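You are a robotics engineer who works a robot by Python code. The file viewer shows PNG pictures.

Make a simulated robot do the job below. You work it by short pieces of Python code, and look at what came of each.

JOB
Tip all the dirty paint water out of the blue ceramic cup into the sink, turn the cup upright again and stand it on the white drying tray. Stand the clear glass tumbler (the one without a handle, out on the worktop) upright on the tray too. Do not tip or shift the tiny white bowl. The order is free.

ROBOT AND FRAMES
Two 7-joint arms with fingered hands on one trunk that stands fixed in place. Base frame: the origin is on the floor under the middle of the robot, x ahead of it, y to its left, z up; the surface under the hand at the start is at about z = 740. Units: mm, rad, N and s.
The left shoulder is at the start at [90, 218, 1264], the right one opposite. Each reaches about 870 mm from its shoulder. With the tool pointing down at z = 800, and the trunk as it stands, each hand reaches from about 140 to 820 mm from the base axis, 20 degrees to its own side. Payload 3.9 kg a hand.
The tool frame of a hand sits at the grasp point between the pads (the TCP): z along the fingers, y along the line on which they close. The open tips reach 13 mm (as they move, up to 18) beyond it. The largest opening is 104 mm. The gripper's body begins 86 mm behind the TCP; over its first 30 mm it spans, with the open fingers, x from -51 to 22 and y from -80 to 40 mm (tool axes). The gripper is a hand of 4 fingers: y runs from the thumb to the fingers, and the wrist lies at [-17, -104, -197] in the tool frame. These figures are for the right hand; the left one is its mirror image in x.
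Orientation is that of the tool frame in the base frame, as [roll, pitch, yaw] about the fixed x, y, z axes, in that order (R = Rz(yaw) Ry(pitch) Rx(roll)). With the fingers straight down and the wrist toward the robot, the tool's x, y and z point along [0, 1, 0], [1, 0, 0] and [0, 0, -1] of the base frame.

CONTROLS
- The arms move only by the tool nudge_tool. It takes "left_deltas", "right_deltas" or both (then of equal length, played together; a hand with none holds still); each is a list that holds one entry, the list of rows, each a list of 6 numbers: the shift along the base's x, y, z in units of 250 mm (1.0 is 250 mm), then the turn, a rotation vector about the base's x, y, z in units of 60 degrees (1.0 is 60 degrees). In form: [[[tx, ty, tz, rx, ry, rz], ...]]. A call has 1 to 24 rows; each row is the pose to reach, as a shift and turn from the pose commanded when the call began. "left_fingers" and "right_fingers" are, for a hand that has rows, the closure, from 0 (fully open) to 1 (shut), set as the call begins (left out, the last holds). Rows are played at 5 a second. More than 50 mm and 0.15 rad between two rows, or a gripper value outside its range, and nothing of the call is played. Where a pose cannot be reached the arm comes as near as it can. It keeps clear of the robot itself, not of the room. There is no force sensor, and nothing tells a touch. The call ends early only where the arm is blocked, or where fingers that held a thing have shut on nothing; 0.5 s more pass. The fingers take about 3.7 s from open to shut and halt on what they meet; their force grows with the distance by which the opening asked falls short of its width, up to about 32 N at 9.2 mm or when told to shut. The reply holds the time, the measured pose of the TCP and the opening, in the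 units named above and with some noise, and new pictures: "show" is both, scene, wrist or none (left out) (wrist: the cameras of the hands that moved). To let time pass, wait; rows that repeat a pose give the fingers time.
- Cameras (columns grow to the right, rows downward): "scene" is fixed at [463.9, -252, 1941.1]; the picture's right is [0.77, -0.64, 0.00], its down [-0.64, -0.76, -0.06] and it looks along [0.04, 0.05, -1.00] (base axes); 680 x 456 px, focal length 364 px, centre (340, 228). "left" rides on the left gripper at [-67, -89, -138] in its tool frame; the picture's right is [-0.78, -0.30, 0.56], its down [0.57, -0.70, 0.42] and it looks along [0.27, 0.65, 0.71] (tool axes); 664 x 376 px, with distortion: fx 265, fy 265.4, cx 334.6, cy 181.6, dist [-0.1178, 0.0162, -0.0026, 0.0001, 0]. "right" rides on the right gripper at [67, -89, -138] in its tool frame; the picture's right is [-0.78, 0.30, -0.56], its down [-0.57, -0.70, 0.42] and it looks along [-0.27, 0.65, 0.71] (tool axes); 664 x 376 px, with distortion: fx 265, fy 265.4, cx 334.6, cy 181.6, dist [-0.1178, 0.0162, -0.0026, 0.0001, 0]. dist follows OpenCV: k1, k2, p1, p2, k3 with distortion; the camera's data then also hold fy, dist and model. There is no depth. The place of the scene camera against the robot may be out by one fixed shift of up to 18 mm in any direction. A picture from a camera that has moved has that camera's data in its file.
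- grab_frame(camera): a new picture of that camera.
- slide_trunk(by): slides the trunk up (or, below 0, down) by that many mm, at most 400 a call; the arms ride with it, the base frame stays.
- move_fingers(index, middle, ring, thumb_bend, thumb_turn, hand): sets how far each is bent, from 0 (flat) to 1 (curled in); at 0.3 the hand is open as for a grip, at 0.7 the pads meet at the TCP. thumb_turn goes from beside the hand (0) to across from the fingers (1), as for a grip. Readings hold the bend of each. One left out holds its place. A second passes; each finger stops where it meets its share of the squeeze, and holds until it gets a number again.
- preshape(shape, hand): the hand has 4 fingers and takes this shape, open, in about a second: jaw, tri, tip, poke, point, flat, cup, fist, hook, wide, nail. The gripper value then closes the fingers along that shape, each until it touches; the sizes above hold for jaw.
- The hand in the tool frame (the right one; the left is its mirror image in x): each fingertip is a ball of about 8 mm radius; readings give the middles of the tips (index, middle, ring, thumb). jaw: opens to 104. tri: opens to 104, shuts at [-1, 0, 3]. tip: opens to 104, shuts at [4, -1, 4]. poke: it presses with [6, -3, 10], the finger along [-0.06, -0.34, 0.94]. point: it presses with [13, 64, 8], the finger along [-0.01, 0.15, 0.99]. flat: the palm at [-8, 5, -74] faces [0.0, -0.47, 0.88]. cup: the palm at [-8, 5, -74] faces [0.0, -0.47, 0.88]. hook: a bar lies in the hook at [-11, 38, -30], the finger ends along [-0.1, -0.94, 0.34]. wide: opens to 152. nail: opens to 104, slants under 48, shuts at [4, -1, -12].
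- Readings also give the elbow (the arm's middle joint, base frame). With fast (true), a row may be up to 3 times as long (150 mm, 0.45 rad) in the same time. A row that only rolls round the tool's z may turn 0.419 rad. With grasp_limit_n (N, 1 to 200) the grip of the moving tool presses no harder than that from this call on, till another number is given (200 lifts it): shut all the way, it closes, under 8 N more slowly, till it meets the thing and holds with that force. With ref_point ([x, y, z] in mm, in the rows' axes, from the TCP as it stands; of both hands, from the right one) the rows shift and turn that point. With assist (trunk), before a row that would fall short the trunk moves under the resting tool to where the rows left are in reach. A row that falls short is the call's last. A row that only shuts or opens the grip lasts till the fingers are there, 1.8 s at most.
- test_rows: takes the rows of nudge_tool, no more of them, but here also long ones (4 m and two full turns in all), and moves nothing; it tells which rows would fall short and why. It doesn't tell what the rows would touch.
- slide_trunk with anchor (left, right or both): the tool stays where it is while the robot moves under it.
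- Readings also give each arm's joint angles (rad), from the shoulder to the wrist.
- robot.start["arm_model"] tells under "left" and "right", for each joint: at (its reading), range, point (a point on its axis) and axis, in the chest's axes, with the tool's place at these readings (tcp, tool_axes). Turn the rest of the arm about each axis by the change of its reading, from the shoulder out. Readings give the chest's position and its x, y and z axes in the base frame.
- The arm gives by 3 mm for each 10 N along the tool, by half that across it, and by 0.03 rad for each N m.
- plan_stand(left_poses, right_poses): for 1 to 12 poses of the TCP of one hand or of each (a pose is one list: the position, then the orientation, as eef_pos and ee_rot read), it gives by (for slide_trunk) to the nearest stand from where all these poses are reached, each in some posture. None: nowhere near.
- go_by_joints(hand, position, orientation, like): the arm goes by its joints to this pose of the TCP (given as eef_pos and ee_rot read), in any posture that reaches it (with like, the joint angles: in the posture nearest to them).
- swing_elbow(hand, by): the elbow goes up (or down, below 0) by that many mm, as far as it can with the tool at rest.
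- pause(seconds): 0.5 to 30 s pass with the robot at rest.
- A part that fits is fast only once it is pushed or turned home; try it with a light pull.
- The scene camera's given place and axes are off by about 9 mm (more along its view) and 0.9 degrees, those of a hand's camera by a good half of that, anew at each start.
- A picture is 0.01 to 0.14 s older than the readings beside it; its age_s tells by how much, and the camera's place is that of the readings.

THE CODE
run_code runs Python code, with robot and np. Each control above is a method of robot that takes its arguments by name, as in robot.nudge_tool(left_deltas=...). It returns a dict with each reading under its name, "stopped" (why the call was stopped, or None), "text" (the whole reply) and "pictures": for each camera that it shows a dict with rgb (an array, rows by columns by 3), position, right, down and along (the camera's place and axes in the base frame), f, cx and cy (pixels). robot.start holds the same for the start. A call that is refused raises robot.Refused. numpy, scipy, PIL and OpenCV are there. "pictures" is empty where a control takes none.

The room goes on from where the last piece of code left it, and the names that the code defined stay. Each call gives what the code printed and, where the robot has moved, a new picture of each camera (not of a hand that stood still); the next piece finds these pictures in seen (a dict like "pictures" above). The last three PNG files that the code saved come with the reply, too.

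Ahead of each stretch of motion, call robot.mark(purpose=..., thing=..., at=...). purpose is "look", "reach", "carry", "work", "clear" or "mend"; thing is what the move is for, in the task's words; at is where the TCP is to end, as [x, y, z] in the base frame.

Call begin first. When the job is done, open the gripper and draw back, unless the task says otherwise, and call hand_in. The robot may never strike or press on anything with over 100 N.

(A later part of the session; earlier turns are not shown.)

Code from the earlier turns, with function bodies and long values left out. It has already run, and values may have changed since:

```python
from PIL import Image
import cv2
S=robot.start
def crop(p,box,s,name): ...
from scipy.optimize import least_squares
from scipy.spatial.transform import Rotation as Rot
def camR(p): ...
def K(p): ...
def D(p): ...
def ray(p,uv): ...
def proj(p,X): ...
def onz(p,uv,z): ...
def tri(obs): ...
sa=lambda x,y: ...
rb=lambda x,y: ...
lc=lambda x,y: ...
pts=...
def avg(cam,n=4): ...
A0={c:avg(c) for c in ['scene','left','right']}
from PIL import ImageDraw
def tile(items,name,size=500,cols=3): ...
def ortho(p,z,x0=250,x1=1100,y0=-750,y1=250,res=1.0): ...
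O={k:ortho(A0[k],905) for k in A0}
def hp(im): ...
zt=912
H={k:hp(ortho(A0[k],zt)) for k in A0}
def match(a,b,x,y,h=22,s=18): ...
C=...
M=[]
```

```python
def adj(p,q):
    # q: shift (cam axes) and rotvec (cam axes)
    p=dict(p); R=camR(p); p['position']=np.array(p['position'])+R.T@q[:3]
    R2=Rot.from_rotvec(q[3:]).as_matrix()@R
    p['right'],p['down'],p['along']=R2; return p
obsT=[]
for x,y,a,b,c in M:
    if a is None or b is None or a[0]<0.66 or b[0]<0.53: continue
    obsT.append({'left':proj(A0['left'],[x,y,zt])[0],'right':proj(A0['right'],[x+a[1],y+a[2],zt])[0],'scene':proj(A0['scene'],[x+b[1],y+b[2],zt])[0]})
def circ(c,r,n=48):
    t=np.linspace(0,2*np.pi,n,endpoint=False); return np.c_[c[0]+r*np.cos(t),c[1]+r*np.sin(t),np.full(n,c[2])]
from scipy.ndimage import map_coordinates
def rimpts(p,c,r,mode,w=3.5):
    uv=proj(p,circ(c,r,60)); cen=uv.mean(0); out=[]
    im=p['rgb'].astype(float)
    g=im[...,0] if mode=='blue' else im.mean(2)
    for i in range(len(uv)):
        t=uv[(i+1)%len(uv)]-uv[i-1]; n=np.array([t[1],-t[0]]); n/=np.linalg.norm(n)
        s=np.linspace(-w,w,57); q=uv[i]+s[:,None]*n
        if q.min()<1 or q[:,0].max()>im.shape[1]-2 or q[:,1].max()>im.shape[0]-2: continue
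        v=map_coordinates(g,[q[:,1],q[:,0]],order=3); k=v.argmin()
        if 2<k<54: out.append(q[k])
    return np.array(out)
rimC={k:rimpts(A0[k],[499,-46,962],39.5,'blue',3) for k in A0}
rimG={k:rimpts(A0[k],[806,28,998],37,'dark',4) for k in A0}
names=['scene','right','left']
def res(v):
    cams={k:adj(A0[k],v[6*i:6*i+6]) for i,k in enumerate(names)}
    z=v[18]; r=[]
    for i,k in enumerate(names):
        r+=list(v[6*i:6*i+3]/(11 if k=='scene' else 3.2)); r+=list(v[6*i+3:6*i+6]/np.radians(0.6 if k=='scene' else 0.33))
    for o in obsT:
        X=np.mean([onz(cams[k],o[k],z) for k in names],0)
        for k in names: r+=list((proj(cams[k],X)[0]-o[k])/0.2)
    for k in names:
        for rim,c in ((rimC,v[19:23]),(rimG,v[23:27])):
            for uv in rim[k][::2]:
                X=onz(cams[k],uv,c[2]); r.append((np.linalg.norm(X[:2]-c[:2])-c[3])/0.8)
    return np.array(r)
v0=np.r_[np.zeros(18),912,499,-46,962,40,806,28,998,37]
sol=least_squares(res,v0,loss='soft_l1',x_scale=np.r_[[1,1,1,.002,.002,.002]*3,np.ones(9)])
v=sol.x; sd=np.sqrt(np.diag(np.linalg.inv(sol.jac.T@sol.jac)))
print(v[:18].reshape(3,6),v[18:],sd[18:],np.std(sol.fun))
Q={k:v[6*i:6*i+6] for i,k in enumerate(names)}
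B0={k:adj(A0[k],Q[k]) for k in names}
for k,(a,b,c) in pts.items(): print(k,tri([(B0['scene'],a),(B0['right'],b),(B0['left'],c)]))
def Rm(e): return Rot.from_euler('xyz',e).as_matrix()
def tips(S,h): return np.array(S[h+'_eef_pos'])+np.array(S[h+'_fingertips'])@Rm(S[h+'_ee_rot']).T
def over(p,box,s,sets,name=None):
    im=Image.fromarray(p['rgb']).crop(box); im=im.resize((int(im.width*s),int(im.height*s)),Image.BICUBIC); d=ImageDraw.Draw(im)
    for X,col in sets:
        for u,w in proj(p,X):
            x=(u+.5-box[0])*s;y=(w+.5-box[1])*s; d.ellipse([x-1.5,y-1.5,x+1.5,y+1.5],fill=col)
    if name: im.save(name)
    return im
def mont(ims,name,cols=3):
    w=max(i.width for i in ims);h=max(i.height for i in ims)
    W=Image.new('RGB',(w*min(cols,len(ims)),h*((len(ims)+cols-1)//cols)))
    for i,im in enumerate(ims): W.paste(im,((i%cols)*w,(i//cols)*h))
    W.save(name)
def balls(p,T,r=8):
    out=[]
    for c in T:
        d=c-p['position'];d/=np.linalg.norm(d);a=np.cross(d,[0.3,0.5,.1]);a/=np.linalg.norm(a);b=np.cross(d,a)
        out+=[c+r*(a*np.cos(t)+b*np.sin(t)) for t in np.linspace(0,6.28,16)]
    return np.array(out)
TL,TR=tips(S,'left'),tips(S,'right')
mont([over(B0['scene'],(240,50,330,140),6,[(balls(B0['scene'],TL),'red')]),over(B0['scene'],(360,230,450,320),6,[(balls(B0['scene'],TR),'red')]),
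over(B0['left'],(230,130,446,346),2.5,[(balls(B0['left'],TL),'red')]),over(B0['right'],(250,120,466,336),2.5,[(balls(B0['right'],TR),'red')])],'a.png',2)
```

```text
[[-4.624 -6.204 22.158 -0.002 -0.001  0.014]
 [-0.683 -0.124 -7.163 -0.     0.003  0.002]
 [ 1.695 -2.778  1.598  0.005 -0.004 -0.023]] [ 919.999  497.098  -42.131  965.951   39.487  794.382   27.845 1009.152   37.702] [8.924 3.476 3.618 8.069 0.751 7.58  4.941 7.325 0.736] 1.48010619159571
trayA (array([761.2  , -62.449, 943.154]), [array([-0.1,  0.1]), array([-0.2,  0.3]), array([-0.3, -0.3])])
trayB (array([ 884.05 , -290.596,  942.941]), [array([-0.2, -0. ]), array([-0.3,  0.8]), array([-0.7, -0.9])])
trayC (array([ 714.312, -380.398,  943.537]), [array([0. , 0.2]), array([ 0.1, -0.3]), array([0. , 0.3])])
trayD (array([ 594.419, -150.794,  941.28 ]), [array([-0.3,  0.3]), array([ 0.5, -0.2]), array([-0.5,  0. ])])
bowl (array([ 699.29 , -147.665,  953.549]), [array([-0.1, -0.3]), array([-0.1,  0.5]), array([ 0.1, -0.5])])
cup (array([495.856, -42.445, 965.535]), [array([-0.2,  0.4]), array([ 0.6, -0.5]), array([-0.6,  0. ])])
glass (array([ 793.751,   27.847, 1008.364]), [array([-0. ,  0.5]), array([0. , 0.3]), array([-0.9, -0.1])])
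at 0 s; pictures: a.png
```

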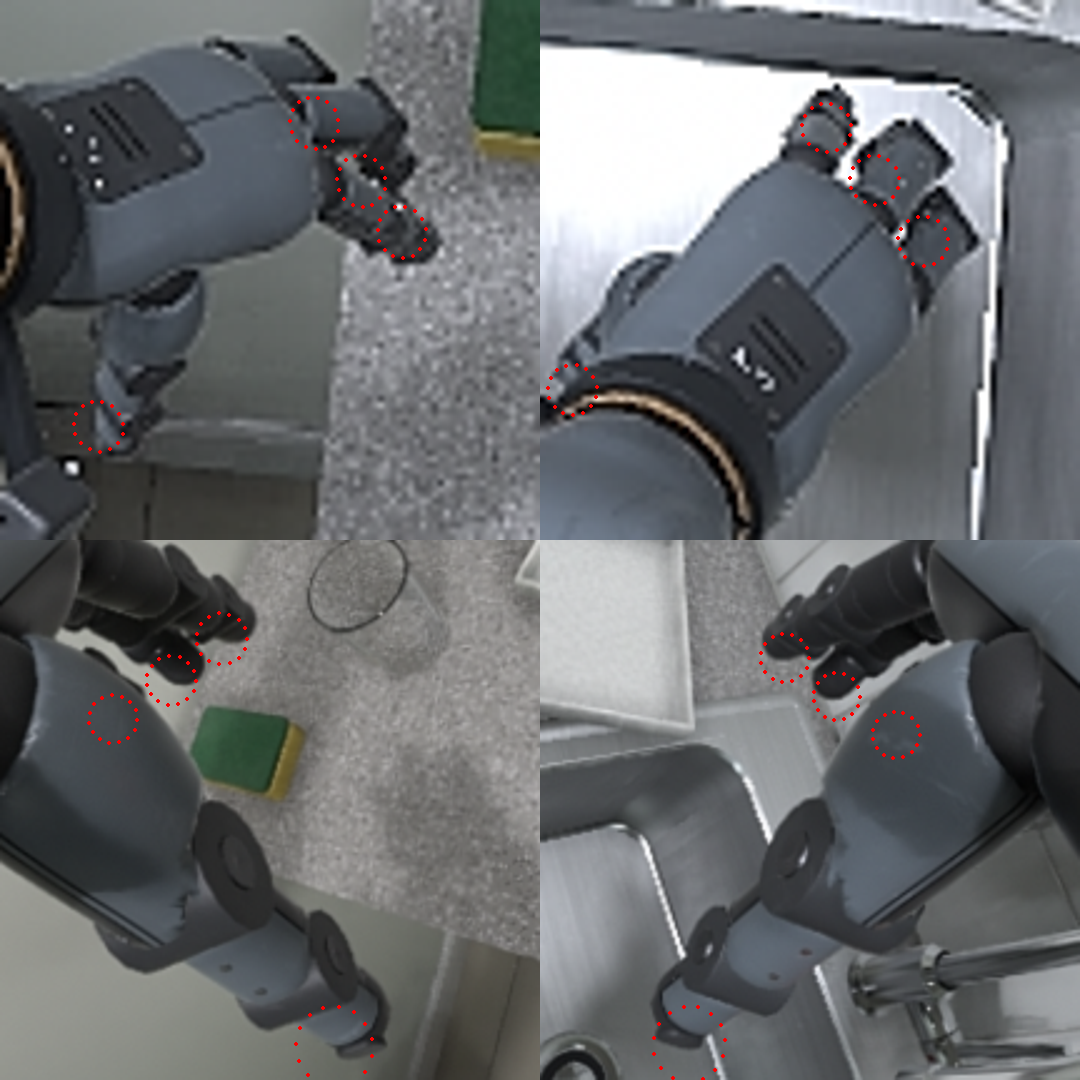

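```python
print('spout',tri([(B0['scene'],(418.2,332)),(B0['right'],(394,343.5))]))
print('tap base',tri([(B0['scene'],(472,322)),(B0['right'],(378,298))]))
for n,uv in dict(fl=(328,225),bl=(460,236),br=(447,405),fr=(315,393)).items(): print('sink',n,onz(B0['scene'],uv,920))
print('drain',onz(B0['right'],(262,340),750))
# thumb/finger joints in tool frame
Rt=Rm(S['right_ee_rot']);pt=np.array(S['right_eef_pos'])
for n,uv,x in [('mcp',(353,245),13),('ip',(318,279),10),('tip',(305,314),0),('idx pip',(367,137),21),('idx dip',(352,147),20),('idx tip',(345,159),12)]:
    o,d=ray(B0['right'],uv);o=Rt.T@(o-pt);d=Rt.T@d; print(n,o+d*(x-o[0])/d[0])
AM=S['arm_model']
def fk(h,q,cz=1247.4):
    m=AM[h];R=np.eye(3);t=np.zeros(3);P=[]
    for i in range(7):
        p=np.array(m['point'][i]);a=np.array(m['axis'][i]);a=a/np.linalg.norm(a)
        P.append(R@p+t)
        Ri=Rot.from_rotvec(a*(q[i]-m['at'][i])).as_matrix()
        t=R@(p-Ri@p)+t;R=R@Ri
    c=np.array([0,0,cz])
    return R@np.array(m['tcp'])+t+c,R@np.array(m['tool_axes']).T,np.array(P)+c
def ik(h,p,R,q0,cz=1247.4,w=1.0):
    rg=np.array(AM[h]['range']);q0=np.clip(q0,rg[:,0]+.051,rg[:,1]-.051)
    def f(q):
        a,b,_=fk(h,q,cz)
        return np.r_[a-p,300*Rot.from_matrix(b@R.T).as_rotvec(),w*(q-q0)]
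    s=least_squares(f,q0,bounds=(rg[:,0]+.05,rg[:,1]-.05))
    return s.x,np.linalg.norm(s.fun[:6])
Rd=np.array([[0,1,0],[1,0,0],[0,0,-1.]])
def Rz(a): return Rot.from_euler('z',a,degrees=True).as_matrix()
def Ry(a): return Rot.from_euler('y',a,degrees=True).as_matrix()
def Rx(a): return Rot.from_euler('x',a,degrees=True).as_matrix()
def G(yaw,tilt,pitch=0): return Rz(yaw)@Rd@Ry(tilt)@Rx(pitch)
print(G(0,30))
qR0=np.array(S['right_joint angles']);qL0=np.array(S['left_joint angles'])
for yaw in (-60,-45,-30,-15,0,15,30):
    q,e=ik('right',np.array([497,-43,952]),G(yaw,30),qR0); P=fk('right',q)[2]; print('cup',yaw,q,round(e,1),P[3],P[5])
for tilt in (0,-30,-50):
  for yaw in (-30,0,30):
    for p in ([797,28,990],[775,-192,1060],[698,-239,1060]):
        q,e=ik('left',np.array(p),G(yaw,tilt),qL0); P=fk('left',q)[2]; print('L',tilt,yaw,p,q,round(e,1),P[3].round(),P[5].round())
mont([over(B0['scene'],(220,40,330,150),6,[]),over(B0['left'],(200,100,440,340),2.75,[])],'a.png',2)
```

```text
spout (array([ 488.905, -486.249, 1113.916]), [array([ 0.1, -0.1]), array([0. , 0.3])])
tap base (array([ 627.561, -625.226,  897.34 ]), [array([-0. ,  0.1]), array([-0.1, -0.2])])
sink fl [ 488.051 -166.167  920.   ]
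sink bl [ 750.059 -418.715  920.   ]
sink br [ 430.829 -740.101  920.   ]
sink fr [ 177.85  -493.434  920.   ]
drain [ 478.47  -476.102  750.   ]
mcp [ 13.    -29.886 -42.108]
ip [ 10.    -41.447 -11.684]
tip [  0.    -55.909   9.546]
idx pip [ 21.     60.187 -31.086]
idx dip [20.    68.412 -8.233]
idx tip [12.    79.822 17.252]
[[ 0.     1.     0.   ]
 [ 0.866  0.     0.5  ]
 [ 0.5    0.    -0.866]]
cup -60 [ 0.411  0.413 -1.046  2.064 -0.266 -1.897  2.271] 0.0 [ 207.703 -305.932 1002.739] [ 347.065   -8.99  1113.738]
cup -45 [ 0.32   0.504 -0.978  2.16  -0.24  -1.668  2.045] 0.0 [ 182.595 -334.865 1002.323] [ 343.373  -48.951 1113.741]
cup -30 [ 0.236  0.574 -0.878  2.223 -0.135 -1.439  1.792] 0.0 [ 159.477 -357.056 1004.591] [ 350.149  -88.505 1113.745]
cup -15 [ 0.186  0.629 -0.767  2.253  0.066 -1.248  1.508] 0.0 [ 146.527 -373.622 1010.244] [ 366.93  -124.958 1113.75 ]
cup 0 [ 0.197  0.694 -0.678  2.247  0.357 -1.109  1.212] 0.0 [ 150.096 -390.67  1023.122] [ 392.574 -155.824 1113.755]
cup 15 [ 0.266  0.773 -0.628  2.203  0.704 -1.018  0.903] 0.0 [ 168.096 -407.472 1043.869] [ 425.332 -179.001 1113.762]
cup 30 [ 0.367  0.815 -0.605  2.114  1.061 -1.007  0.558] 0.0 [ 193.188 -413.627 1062.978] [ 462.974 -192.909 1113.77 ]
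L 0 -30 [797, 28, 990] [ 1.483  0.539 -1.535  0.779 -1.57   0.659 -2.952] 59.3 [ 377.  263. 1254.] [ 653.   74. 1180.]
L 0 -30 [775, -192, 1060] [ 1.658  0.035 -1.414  0.315 -1.563  0.786 -2.952] 60.5 [ 360.  109. 1265.] [ 626. -107. 1246.]
L 0 -30 [698, -239, 1060] [ 1.704 -0.105 -1.369  0.228 -1.568  0.867 -2.952] 21.5 [ 341.   70. 1266.] [ 593. -161. 1253.]
L 0 0 [797, 28, 990] [ 1.446  0.172 -0.794  0.203 -2.286  0.894 -2.799] 0.1 [ 375.  167. 1234.] [ 692.   45. 1187.]
L 0 0 [775, -192, 1060] [ 1.66  -0.15  -0.381  0.128 -2.812  0.974 -2.505] 55.4 [ 342.   72. 1277.] [ 617. -136. 1248.]
L 0 0 [698, -239, 1060] [ 1.719 -0.262 -0.421  0.128 -2.812  1.078 -2.382] 27.8 [ 322.   41. 1281.] [ 569. -199. 1253.]
L 0 30 [797, 28, 990] [ 1.514  0.056 -0.578  0.13  -2.812  1.095 -2.166] 16.2 [ 368.  133. 1249.] [ 680.   -2. 1186.]
L 0 30 [775, -192, 1060] [ 1.71  -0.19  -0.587  0.129 -2.812  1.207 -1.935] 83.8 [ 332.   55. 1282.] [ 597. -164. 1249.]
L 0 30 [698, -239, 1060] [ 1.765 -0.301 -0.583  0.129 -2.812  1.32  -1.842] 60.5 [ 310.   26. 1284.] [ 548. -223. 1252.]
L -30 -30 [797, 28, 990] [ 1.191  0.582 -1.014  0.839 -1.565  0.782 -2.952] 109.8 [ 359.  300. 1189.] [ 655.  129. 1177.]
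L -30 -30 [775, -192, 1060] [ 1.437  0.153 -0.988  0.464 -1.559  0.778 -2.952] 80.4 [ 372.  160. 1224.] [ 649.  -41. 1228.]
L -30 -30 [698, -239, 1060] [ 1.442  0.074 -0.978  0.475 -1.56   0.807 -2.952] 34.7 [ 366.  139. 1220.] [ 625.  -86. 1225.]
L -30 0 [797, 28, 990] [ 1.182  0.347 -0.631  0.45  -1.849  0.761 -2.951] 0.0 [ 366.  241. 1175.] [ 693.  141. 1152.]
L -30 0 [775, -192, 1060] [ 1.668 -0.035 -2.516  0.178 -0.082  0.583 -2.694] 15.6 [ 359.  109. 1238.] [ 654.  -72. 1220.]
L -30 0 [698, -239, 1060] [ 1.442  0.031 -0.853  0.575 -2.206  0.845 -2.178] 0.0 [ 363.  129. 1221.] [ 594. -126. 1222.]
L -30 30 [797, 28, 990] [ 1.204  0.452 -0.889  0.821 -2.417  0.875 -1.782] 0.0 [ 366.  265. 1184.] [ 650.   74. 1152.]
L -30 30 [775, -192, 1060] [ 1.626 -0.159 -0.491  0.13  -2.812  0.863 -1.726] 14.5 [ 341.   70. 1265.] [ 615. -136. 1220.]
L -30 30 [698, -239, 1060] [ 1.572 -0.097 -0.95   0.525 -2.55   1.106 -1.434] 0.0 [ 348.   84. 1244.] [ 551. -193. 1222.]
L -50 -30 [797, 28, 990] [ 1.015  0.499 -0.647  0.813 -1.565  0.91  -2.952] 136.3 [ 344.  297. 1143.] [ 660.  168. 1162.]
L -50 -30 [775, -192, 1060] [ 1.276  0.146 -0.695  0.522 -1.56   0.805 -2.952] 98.3 [ 367.  176. 1185.] [ 657.   -4. 1203.]
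L -50 -30 [698, -239, 1060] [ 1.247  0.084 -0.713  0.583 -1.561  0.803 -2.952] 53.6 [ 360.  161. 1173.] [ 631.  -47. 1192.]
L -50 0 [797, 28, 990] [ 0.998  0.417 -0.603  0.646 -1.563  0.657 -2.952] 25.6 [ 343.  277. 1131.] [ 670.  177. 1116.]
L -50 0 [775, -192, 1060] [ 1.456  0.019 -1.552  0.18  -0.595  0.459 -2.952] 4.6 [ 358.  123. 1204.] [ 666.  -30. 1174.]
L -50 0 [698, -239, 1060] [ 1.222  0.125 -0.792  0.763 -2.086  0.595 -2.18 ] 0.0 [ 360.  174. 1166.] [ 594.  -78. 1174.]
L -50 30 [797, 28, 990] [ 0.98   0.511 -0.732  0.989 -2.484  0.59  -1.666] 0.0 [ 337.  301. 1133.] [ 626.  116. 1104.]
L -50 30 [775, -192, 1060] [ 1.381  0.064 -0.86   0.624 -2.685  0.735 -1.318] 0.0 [ 365.  142. 1205.] [ 604. -104. 1174.]
L -50 30 [698, -239, 1060] [ 1.324  0.088 -0.951  0.975 -2.812  0.981 -1.074] 0.0 [ 363.  153. 1189.] [ 527. -151. 1174.]
at 0 s; pictures: a.png
```

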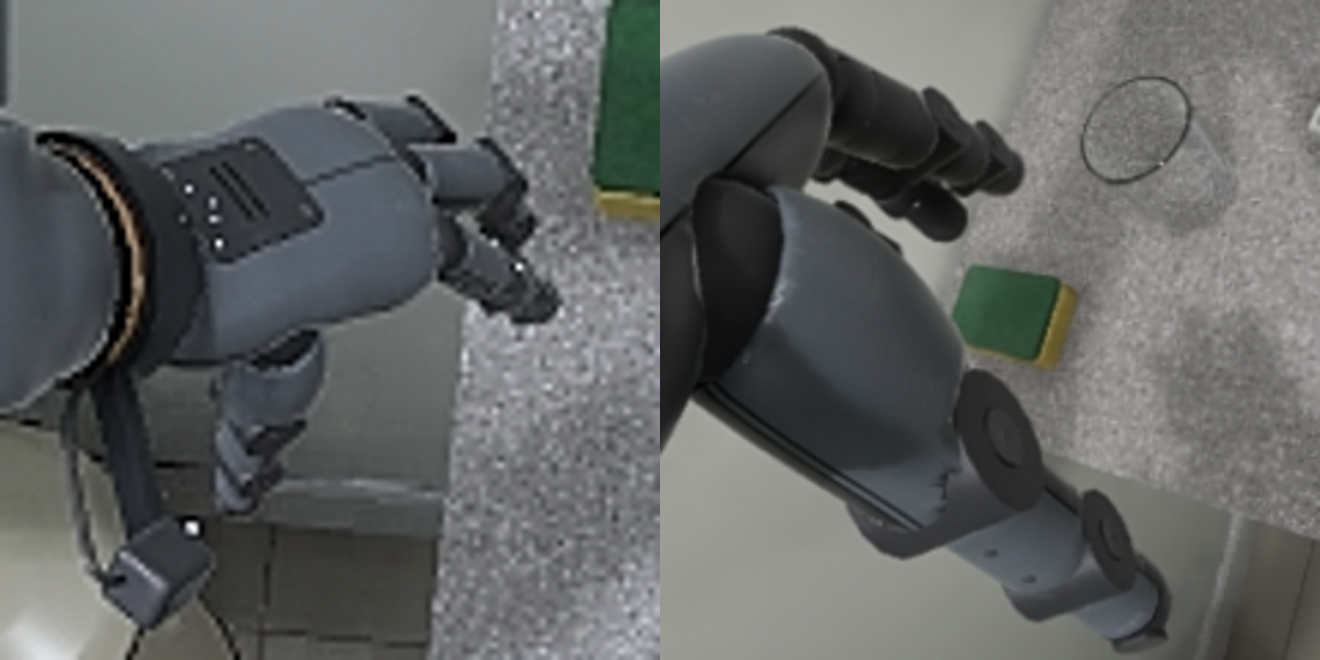

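```python
cmd={h:(np.array(S[h+'_eef_pos'],float),Rd.astype(float)) for h in ('left','right')}
def rows(h,poses):
    p0,R0=cmd[h]
    return [[list(map(float,np.r_[(np.array(p)-p0)/250,Rot.from_matrix(R@R0.T).as_rotvec()/np.radians(60)])) for p,R in poses]]
wl=[([680,75,1120],G(12,-22)),([780,80,1045],G(25,-45)),([797,28,988],G(25,-45)),([797,28,1040],G(25,-45)),([773,-195,1040],G(20,-45)),([773,-195,990],G(20,-45)),([750,-140,1060],G(20,-45)),([600,150,1130],G(20,-40))]
print(robot.test_rows(left_deltas=rows('left',wl))['text'])
q=qL0
for p,R in wl:
    q,e=ik('left',np.array(p),R,q);P=fk('left',q)[2];print(p,q,round(e,1),P[3].round(),P[5].round())
wr=[([495,-210,1130],G(-12,15)),([480,-80,1030],G(-25,30)),([497,-43,952],G(-25,30)),([497,-43,1000],G(-25,30)),([450,-370,1000],G(-35,30)),([450,-370,1000],G(-35,0)),([455,-360,1000],G(-35,-30)),([455,-350,1010],G(-35,-60)),([460,-340,1030],G(-35,-90)),([450,-340,1030],G(-35,-30)),([600,-300,1020],G(-40,30)),([730,-286,1010],G(-40,30)),([730,-286,955],G(-40,30))]
print(robot.test_rows(right_deltas=rows('right',wr))['text'])
q=qR0
for p,R in wr:
    q,e=ik('right',np.array(p),R,q);P=fk('right',q)[2];print(p,q,round(e,1),P[3].round(),P[5].round(),(p+R@[67,-89,-138]).round())
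```

```text
every row is in reach
left fingertips at the last pose, as now bent (base frame): [[659.0, 159.0, 1136.0], [654.0, 175.0, 1120.0], [647.0, 195.0, 1108.0], [544.0, 128.0, 1129.0]]
[680, 75, 1120] [ 1.157  0.897 -0.778  1.468 -2.093  1.196 -2.068] 0.0 [ 327.  382. 1224.] [ 559.  141. 1296.]
[780, 80, 1045] [ 0.995  0.707 -0.725  1.129 -2.201  0.713 -1.915] 0.0 [ 328.  351. 1161.] [ 622.  173. 1172.]
[797, 28, 988] [ 1.033  0.51  -0.774  0.903 -2.295  0.598 -1.9  ] 0.0 [ 345.  296. 1146.] [ 639.  121. 1115.]
[797, 28, 1040] [ 1.082  0.56  -0.753  0.982 -2.278  0.7   -1.875] 0.0 [ 349.  306. 1165.] [ 639.  121. 1167.]
[773, -195, 1040] [ 1.385  0.018 -0.782  0.441 -2.443  0.613 -1.775] 0.0 [ 361.  131. 1205.] [ 623.  -89. 1167.]
[773, -195, 990] [ 1.389 -0.104 -0.686  0.179 -2.435  0.442 -1.919] 0.0 [ 348.  100. 1202.] [ 623.  -89. 1117.]
[750, -140, 1060] [ 1.194  0.271 -0.752  0.957 -2.529  0.822 -1.678] 0.0 [ 365.  217. 1169.] [ 600.  -34. 1187.]
[600, 150, 1130] [ 0.559  1.106 -0.26   1.919 -2.077  1.091 -1.895] 0.0 [ 214.  463. 1158.] [ 454.  245. 1270.]
every row is in reach
right fingertips at the last pose, as now bent (base frame): [[782.0, -314.0, 958.0], [770.0, -330.0, 946.0], [755.0, -347.0, 937.0], [684.0, -247.0, 954.0]]
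[495, -210, 1130] [ 0.345  0.836 -0.092  2.463  0.764 -1.784  1.103] 0.1 [ 189. -428. 1076.] [ 379. -254. 1315.] [ 414. -163. 1281.]
[480, -80, 1030] [ 0.198  0.604 -0.655  2.454  0.061 -1.567  1.567] 0.0 [ 152. -369. 1009.] [ 338. -138. 1192.] [ 395.  -52. 1183.]
[497, -43, 952] [ 0.178  0.542 -0.811  2.23  -0.102 -1.372  1.645] 0.0 [ 144. -351.  997.] [ 355. -101. 1114.] [ 412.  -15. 1105.]
[497, -43, 1000] [ 0.249  0.522 -0.764  2.31  -0.03  -1.514  1.609] 0.0 [ 166. -345. 1001.] [ 355. -101. 1162.] [ 412.  -15. 1153.]
[450, -370, 1000] [-0.385  0.532  0.285  2.438  0.563 -1.267  0.939] 0.0 [ -16. -373. 1013.] [ 300. -402. 1162.] [ 371. -328. 1153.]
[450, -370, 1000] [-0.147  0.8   -0.016  2.398  0.29  -1.691  1.03 ] 0.0 [  59. -431. 1044.] [ 355. -324. 1196.] [ 416. -264. 1138.]
[455, -360, 1000] [ 0.491  1.314 -0.794  2.305  0.552 -1.957  1.37 ] 0.0 [ 178. -488. 1185.] [ 417. -232. 1179.] [ 455. -205. 1086.]
[455, -350, 1010] [ 1.689  1.099 -2.12   2.141  1.106 -1.957  1.617] 0.0 [ 310. -394. 1335.] [ 462. -158. 1123.] [ 470. -174. 1021.]
[460, -340, 1030] [ 1.884  0.558 -2.492  1.888  1.491 -1.957  1.464] 0.0 [ 367. -250. 1352.] [ 487. -119. 1047.] [ 466. -176.  963.]
[450, -340, 1030] [ 2.139  1.392 -2.47   2.413  1.048 -1.499  1.814] 0.0 [ 226. -433. 1409.] [ 412. -212. 1209.] [ 450. -185. 1116.]
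[600, -300, 1020] [ 1.758  1.62  -2.271  2.138  0.413 -0.629  2.487] 0.0 [ 186. -478. 1351.] [ 447. -319. 1182.] [ 525. -251. 1173.]
[730, -286, 1010] [ 1.704  1.197 -2.204  1.638  0.694 -0.47   2.433] 0.0 [ 290. -415. 1341.] [ 577. -305. 1172.] [ 655. -237. 1163.]
[730, -286, 955] [ 1.534  1.141 -2.131  1.545  0.524 -0.451  2.555] 0.0 [ 301. -414. 1303.] [ 577. -305. 1117.] [ 655. -237. 1108.]
at 0 s; pictures: scene
```

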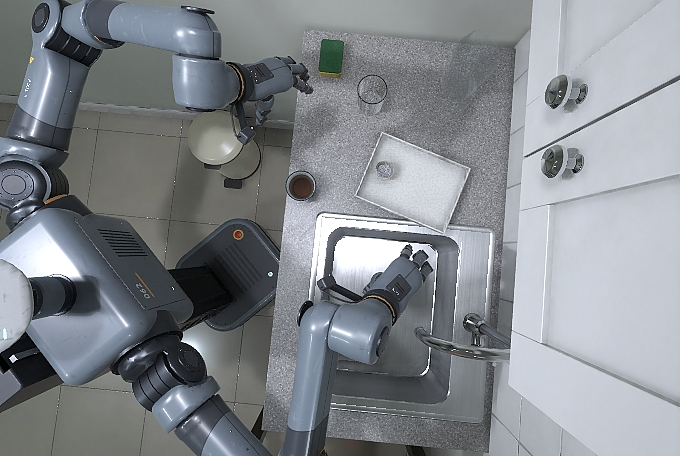

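```python
for tilt in (-50,-55,-60):
  for yaw in (25,35,45):
    q=qL0
    for p,R in [([680,75,1120],G(12,-22)),([755,88,1037],G(30,tilt)),([797,28,986],G(30,tilt)),([785,-80,1035],G((30+yaw)/2,tilt)),([773,-195,1035],G(yaw,tilt)),([773,-195,988],G(yaw,tilt))]:
        q,e=ik('left',np.array(p),R,q)
        if p[2]<1000: print(tilt,yaw,p,q,round(e,1))
from scipy.interpolate import CubicSpline, PchipInterpolator
from scipy.spatial.transform import Slerp
def ease(n,k=0.3):
    # trapezoid-like smooth progress
    t=(np.arange(1000)+.5)/1000; vv=np.sin(np.pi/2*np.clip(np.minimum(t,1-t)/k,0,1))**2
    s=np.r_[0,np.cumsum(vv)];s/=s[-1]; return np.interp(np.arange(1,n+1)/n,np.linspace(0,1,1001),s)
def bez(Pn,n,k=0.3):
    from math import comb
    Pn=np.array(Pn,float);m=len(Pn)-1;t=np.linspace(0,1,400)[:,None]
    Cv=sum(comb(m,i)*t**i*(1-t)**(m-i)*Pn[i] for i in range(m+1))
    L=np.r_[0,np.cumsum(np.linalg.norm(np.diff(Cv,axis=0),axis=1))];s=ease(n,k)
    return np.array([np.interp(s*L[-1],L,Cv[:,j]) for j in range(Pn.shape[1])]).T,s
def path(h,ctrl,R1,n,k=0.3):
    p0,R0=cmd[h];Pn,s=bez([p0]+list(ctrl),n,k);sl=Slerp([0,1],Rot.from_matrix([R0,R1]))
    return [(p,sl(min(a,1)).as_matrix()) for p,a in zip(Pn,s)]
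def steps(h,poses):
    al=[cmd[h]]+list(poses)
    return max(np.linalg.norm(np.array(a[0])-b[0]) for a,b in zip(al,al[1:])),max(Rot.from_matrix(a[1]@b[1].T).magnitude() for a,b in zip(al,al[1:]))
LOG=[]
def go(h,poses,**kw):
    r=robot.nudge_tool(**{h+'_deltas':rows(h,poses)},**kw); LOG.append(r)
    cmd[h]=(np.array(poses[-1][0],float),poses[-1][1])
    print('t',r['clock'],'stopped',r['stopped'],'pos',r[h+'_eef_pos'],'err',np.array(r[h+'_eef_pos'])-cmd[h][0],'rot err',Rot.from_matrix(Rm(r[h+'_ee_rot'])@cmd[h][1].T).as_rotvec())
    print('  w',r[h+'_gripper_width'],'q',r[h+'_joint angles'],'elbow',r[h+'_elbow'],'chest',r['chest position'])
    return r
gG=np.array([797,28,986.]);RG=G(30,-55)
pre=gG-90*RG[:,2];pl=path('left',[pre-60*RG[:,2],pre],RG,14);print(pre,steps('left',pl))
```

```text
-50 25 [797, 28, 986] [ 0.971  0.501 -0.718  0.982 -2.492  0.585 -1.677] 0.0
-50 25 [773, -195, 988] [ 1.293 -0.049 -0.715  0.407 -2.727  0.497 -1.534] 0.0
-50 35 [797, 28, 986] [ 0.971  0.501 -0.718  0.982 -2.492  0.585 -1.677] 0.0
-50 35 [773, -195, 988] [ 1.394 -0.099 -0.94   0.357 -2.812  0.622 -1.112] 0.0
-50 45 [797, 28, 986] [ 0.971  0.501 -0.718  0.982 -2.492  0.585 -1.677] 0.0
-50 45 [773, -195, 988] [ 1.508 -0.246 -1.036  0.133 -2.812  0.691 -0.898] 5.9
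-55 25 [797, 28, 986] [ 0.917  0.492 -0.671  0.991 -2.497  0.501 -1.677] 0.0
-55 25 [773, -195, 988] [ 1.222 -0.026 -0.678  0.491 -2.811  0.446 -1.463] 0.0
-55 35 [797, 28, 986] [ 0.917  0.492 -0.671  0.991 -2.497  0.501 -1.677] 0.0
-55 35 [773, -195, 988] [ 1.379 -0.043 -1.098  0.459 -2.812  0.592 -0.906] 0.0
-55 45 [797, 28, 986] [ 0.917  0.492 -0.671  0.991 -2.497  0.501 -1.677] 0.0
-55 45 [773, -195, 988] [ 1.497 -0.253 -1.155  0.136 -2.812  0.641 -0.743] 1.2
-60 25 [797, 28, 986] [ 0.867  0.474 -0.624  0.987 -2.483  0.41  -1.7  ] 0.0
-60 25 [773, -195, 988] [ 1.219  0.012 -0.808  0.523 -2.812  0.368 -1.279] 0.0
-60 35 [797, 28, 986] [ 0.867  0.474 -0.624  0.987 -2.483  0.41  -1.7  ] 0.0
-60 35 [773, -195, 988] [ 1.409 -0.014 -1.3    0.507 -2.812  0.552 -0.642] 0.0
-60 45 [797, 28, 986] [ 0.867  0.474 -0.624  0.987 -2.483  0.41  -1.7  ] 0.0
-60 45 [773, -195, 988] [ 1.472 -0.187 -1.343  0.285 -2.812  0.665 -0.517] 0.0
[ 760.138   91.847 1037.622] (np.float64(28.14946781253783), 0.11056951929504423)
at 0 s; pictures: none, as the robot has not moved
```

```python
RG=G(22,-55)
pre=gG-90*RG[:,2];pl=path('left',[pre-50*RG[:,2],pre],RG,14);print(pre,steps('left',pl))
robot.mark(purpose='reach',thing='clear glass tumbler',at=[797,28,986])
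r1=go('left',pl)
A1={c:avg(c,3) for c in ['scene','left','right']}
B1={k:adj(A1[k],Q[k]) for k in A1}
sets=[(circ([794.4,27.8,1009.2],37.7),'red'),(circ([794.4,27.8,920],33),'yellow')]
over(B1['left'],(200,0,664,376),2.5,sets,'a.png')
over(B1['right'],(0,0,340,230),3.5,sets+[(balls(B1['right'],tips(r1,'left')),'cyan')],'b.png')
```

```text
[ 769.383   96.355 1037.622] (np.float64(28.833853373872355), 0.10492737489566346)
t 3.2 stopped None pos [769.4, 95.4, 1037.8] err [ 0.017 -0.955  0.178] rot err [ 0.001 -0.    -0.   ]
  w 103.6 q [0.852, 0.745, -0.674, 1.154, -1.962, 0.51, -2.117] elbow [300.7, 368.7, 1135.3] chest [-0.5, -0.6, 1247.4]
at 3 s; pictures: scene, left, a.png, b.png
```

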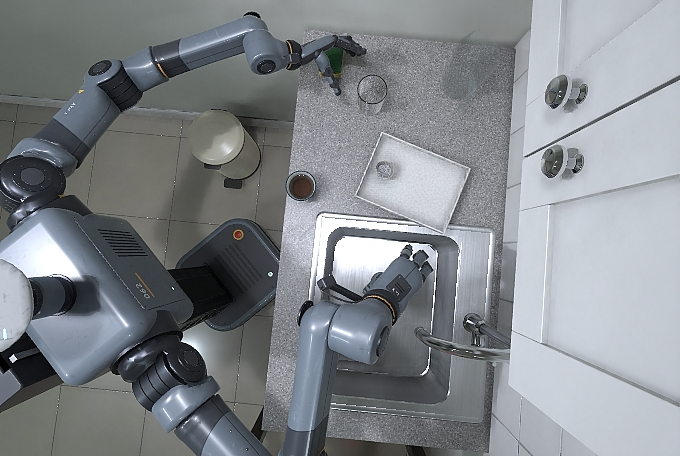

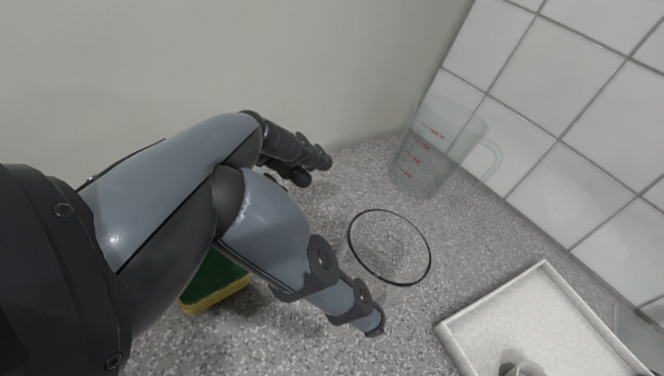

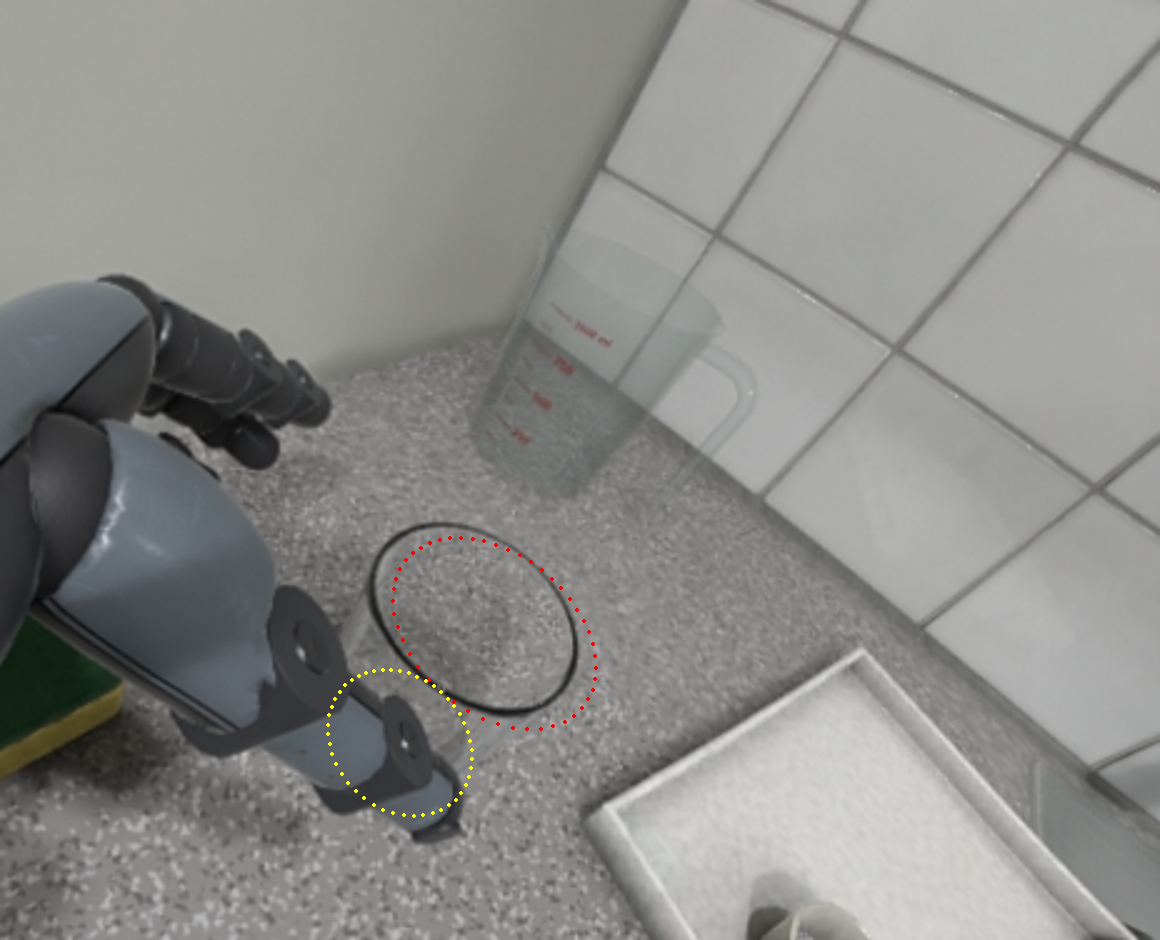

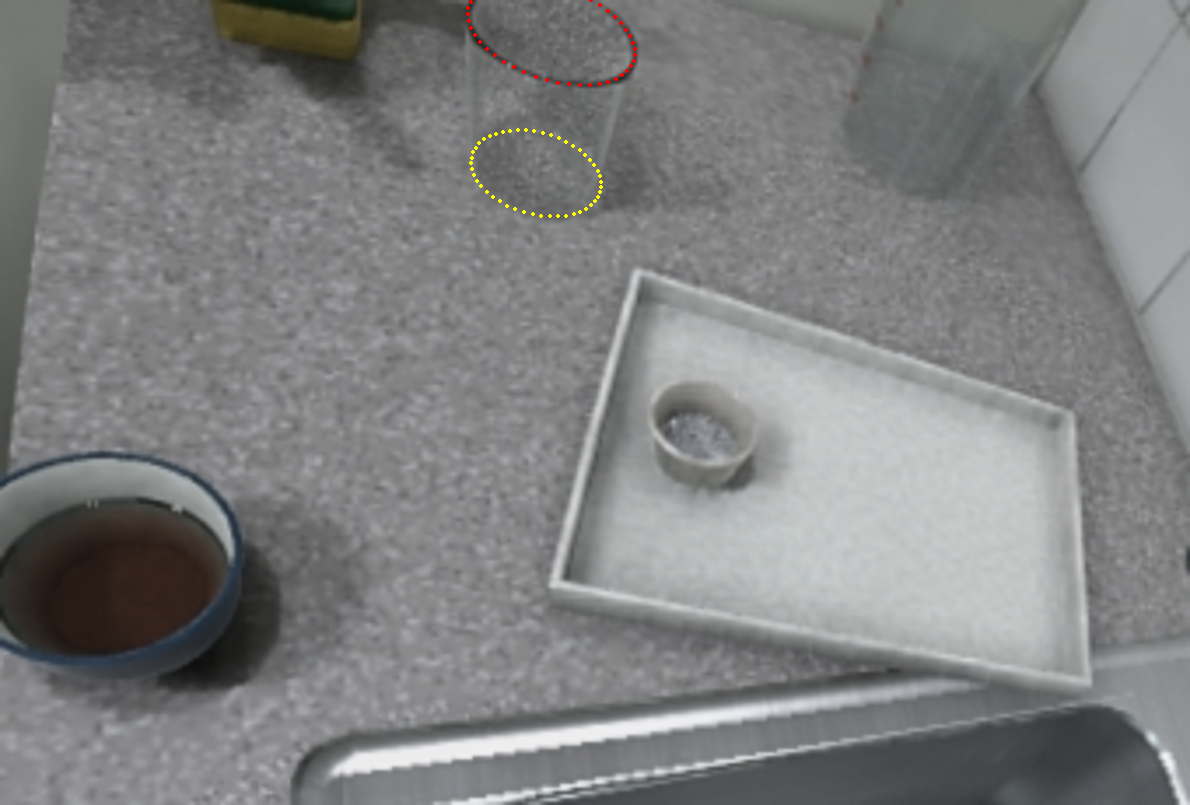

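```python
V={'s':('scene',A0['scene']),'r0':('right',A0['right']),'l0':('left',A0['left']),'l1':('left',A1['left'])}
OT=[{'l0':o['left'],'r0':o['right'],'s':o['scene']} for o in obsT]
l1=lambda x,y:(200+x/2.5-.5,y/2.5-.5)
cg=onz(B1['left'],l1(472,613),1009.2)
RIM={'C':{'s':rimC['scene'],'r0':rimC['right'],'l0':rimC['left']},'G':{'s':rimG['scene'],'r0':rimG['right'],'l0':rimG['left'],'l1':rimpts(B1['left'],cg,37.9,'dark',5)}}
PT={k:{'s':a,'r0':b,'l0':c} for k,(a,b,c) in pts.items() if k.startswith('tray')}
PT['trayA']['l1']=l1(602,807);PT['trayB']['l1']=l1(862,650)
def texmatch(va,vb,Cs,z,pa=None,pb=None,th=0.65):
    pa=pa or adj(V[va][1],Q[V[va][0]]);pb=pb or adj(V[vb][1],Q[V[vb][0]])
    H['a']=hp(ortho(pa,z));H['b']=hp(ortho(pb,z));out=[]
    for x,y in Cs:
        m=match('a','b',x,y,h=18)
        if m and m[0]>th:
            print((x,y),np.round(m,2),end=' ');out.append({va:proj(pa,[x,y,z])[0],vb:proj(pb,[x+m[1],y+m[2],z])[0]})
    print();return out
Cs=[(700,-40),(700,10),(700,60),(710,100),(740,-20),(720,140),(800,-40),(830,-70),(860,-130),(900,-110),(900,-180),(950,-140),(950,-220),(990,-200),(970,-280),(930,-350),(1000,30),(920,90),(960,60),(950,0)]
OT+=texmatch('l0','l1',Cs,920)+texmatch('r0','l1',Cs,920)
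def solve():
    vs=list(V)
    def cams(v):
        c={}
        for j,k in enumerate(vs):
            i=names.index(V[k][0]); c[k]=adj(V[k][1],v[6*i:6*i+6]+v[27+6*j:33+6*j])
        return c
    def res(v):
        c=cams(v);z=v[18];r=[]
        for i,k in enumerate(names):
            r+=list(v[6*i:6*i+3]/(np.array([11,11,15]) if k=='scene' else np.array([3.2,3.2,5]))); r+=list(v[6*i+3:6*i+6]/np.radians(0.7 if k=='scene' else 0.5))
        for j in range(len(vs)): r+=list(v[27+6*j:33+6*j]/[.6,.6,.6,.002,.002,.002])
        for o in OT:
            X=np.mean([onz(c[k],o[k],z) for k in o],0)
            for k in o: r+=list((proj(c[k],X)[0]-o[k])/0.3)
        for o in PT.values():
            X=tri([(c[k],o[k]) for k in o])[0]
            for k in o: r+=list((proj(c[k],X)[0]-o[k])/0.7)
        for nm,cc in (('C',v[19:23]),('G',v[23:27])):
            for k,U in RIM[nm].items():
                for uv in U[::3]:
                    X=onz(c[k],uv,cc[2]); r.append((np.linalg.norm(X[:2]-cc[:2])-cc[3])/(0.8 if k in('s','r0','l0') else 0.5))
        return np.array(r)
    v0=np.r_[v[:27],np.zeros(6*len(vs))]
    s=least_squares(res,v0,loss='soft_l1',f_scale=2,x_scale=np.r_[[1,1,1,.002,.002,.002]*3,np.ones(9),[1,1,1,.002,.002,.002]*len(vs)],max_nfev=25)
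    sd=np.sqrt(np.diag(np.linalg.inv(s.jac.T@s.jac)))
    print(s.x[:18].reshape(3,6),'\n',s.x[18:27],'\n',sd[18:27],np.std(s.fun),'\n',s.x[27:].reshape(-1,6))
    return s.x,cams(s.x)
v,CM=solve();Q={k:v[6*i:6*i+6] for i,k in enumerate(names)}
TC={k:tri([(CM[a],o[a]) for a in o])[0] for k,o in PT.items()};print(TC)
print('bowl',tri(list(zip([CM['s'],CM['r0'],CM['l0']],pts['bowl']))))
sets=[(circ(v[23:26],v[26]),'red'),(circ([v[23],v[24],v[18]],33),'yellow')]
over(CM['l1'],(300,180,664,376),3.5,sets,'a.png')
```

```text
(740, -20) [0.75 4.72 6.51] (860, -130) [0.93 3.8  6.64] (900, -110) [0.96 3.66 6.84] (900, -180) [0.94 3.54 6.76] (950, -140) [0.9  3.29 6.83] (950, -220) [0.94 3.12 7.03] (990, -200) [0.9  2.9  7.08] (970, -280) [0.93 2.99 7.12] (930, -350) [0.9  3.06 6.66] (1000, 30) [0.85 3.26 6.88] (960, 60) [0.78 2.98 6.68] (950, 0) [0.77 3.73 6.8 ] 
(740, -20) [0.74 4.86 6.56] (860, -130) [0.89 3.77 6.53] (900, -110) [0.91 3.69 6.62] (900, -180) [0.87 3.78 6.54] (950, -140) [0.86 3.29 6.48] (950, -220) [0.81 3.01 6.43] (990, -200) [0.84 2.94 6.86] (970, -280) [0.8  3.06 6.88] (930, -350) [0.87 3.09 6.44] (1000, 30) [0.81 2.98 6.05] (960, 60) [0.68 2.94 7.16] (950, 0) [0.66 3.79 6.61] 
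[[-2.437 -3.808 11.186 -0.006  0.002  0.011]
 [-2.344  0.997 -5.923  0.002  0.003 -0.001]
 [-2.155  0.807  5.295  0.003 -0.003 -0.026]] 
 [907.798 498.725 -36.157 954.805  40.424 803.188  34.606 999.245  38.679] 
 [2.286 3.167 1.252 2.339 0.212 3.452 1.361 2.041 0.19 ] 1.0912547259096816 
 [[-0.007 -0.011  0.017 -0.     0.     0.   ]
 [-0.078  0.035 -0.074  0.     0.    -0.   ]
 [-0.174 -0.135  0.048  0.001 -0.    -0.001]
 [ 0.1    0.164  0.019 -0.001 -0.     0.   ]]
{'trayA': array([771.297, -56.611, 927.457]), 'trayB': array([ 894.13 , -291.656,  930.04 ]), 'trayC': array([ 719.943, -382.932,  931.467]), 'trayD': array([ 597.989, -147.634,  929.484])}
bowl (array([ 705.341, -144.77 ,  942.03 ]), [array([-0.2, -0.4]), array([-0.1,  0.6]), array([ 0.1, -0.5])])
at 3 s; pictures: a.png
```

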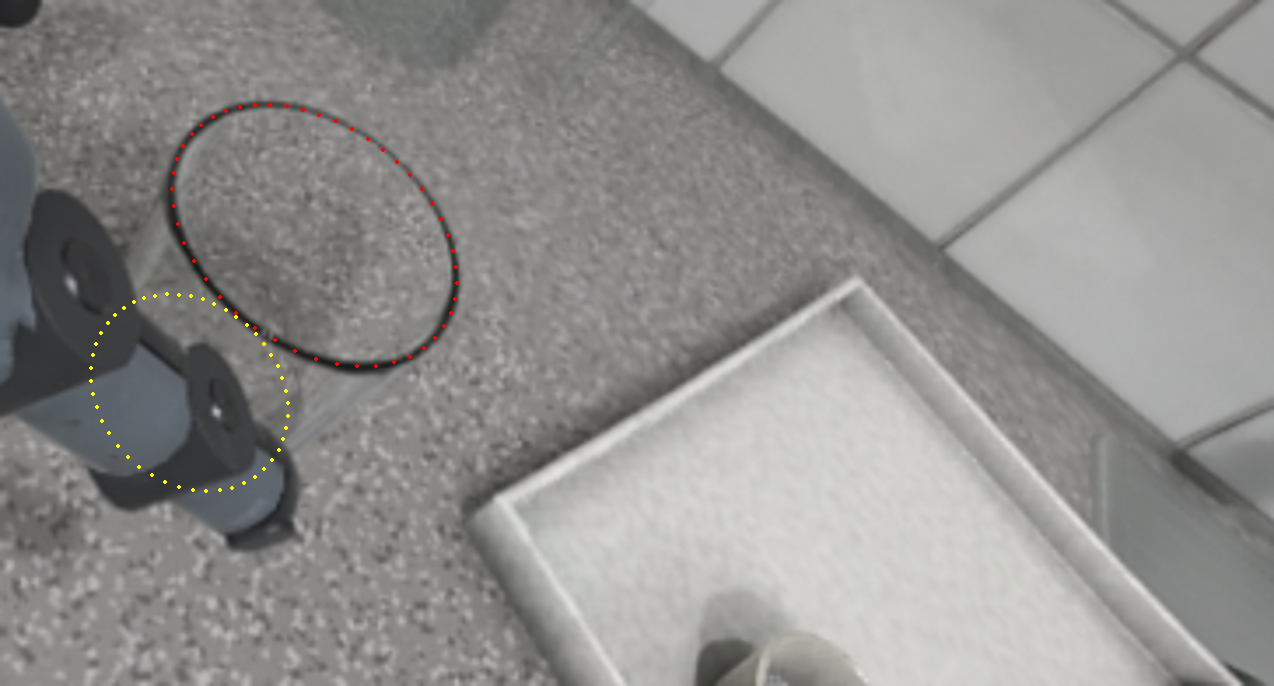

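```python
def tool2base(r,h,X): return np.array(r[h+'_eef_pos'])+np.atleast_2d(X)@Rm(r[h+'_ee_rot']).T
def planeview(p,r,h,x,s=4):
    ys=np.arange(-100,100,1/s);zs=np.arange(-120,40,1/s);Y,Z=np.meshgrid(ys,zs)
    X=tool2base(r,h,np.c_[np.full(Y.size,x),Y.ravel(),Z.ravel()])
    c=(X-p['position'])@camR(p).T;a=c[:,0]/c[:,2];b=c[:,1]/c[:,2];r2=a*a+b*b;d=D(p);k=1+d[0]*r2+d[1]*r2*r2
    u=p['f']*(a*k+2*d[2]*a*b)+p['cx'];w=p.get('fy',p['f'])*(b*k+d[2]*(r2+2*b*b))+p['cy']
    im=Image.fromarray(cv2.remap(p['rgb'],u.reshape(Y.shape).astype(np.float32),w.reshape(Y.shape).astype(np.float32),cv2.INTER_CUBIC));dr=ImageDraw.Draw(im)
    for y in range(-80,100,20):
        dr.text(((y+100)*s,2),str(y),fill='yellow')
        for z in range(-100,40,20):
            dr.ellipse([(y+100)*s-2,(z+120)*s-2,(y+100)*s+2,(z+120)*s+2],fill='red'); dr.text((2,(z+120)*s),str(z),fill='yellow')
    return im
mont([planeview(CM['l1'],r1,'left',0),planeview(CM['s']|{'rgb':A1['scene']['rgb']},r1,'left',0),planeview(CM['r0'],S,'right',0),planeview(CM['s'],S,'left',0)],'a.png',2)
sc1=CM['s']|{'rgb':A1['scene']['rgb']}
mont([over(sc1,(290,20,400,130),7,[(balls(sc1,tips(r1,'left')),'red')]),over(CM['s'],(220,40,330,150),7,[(balls(sc1,TL),'red')])],'b.png')
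```

```text
at 3 s; pictures: a.png, b.png
```

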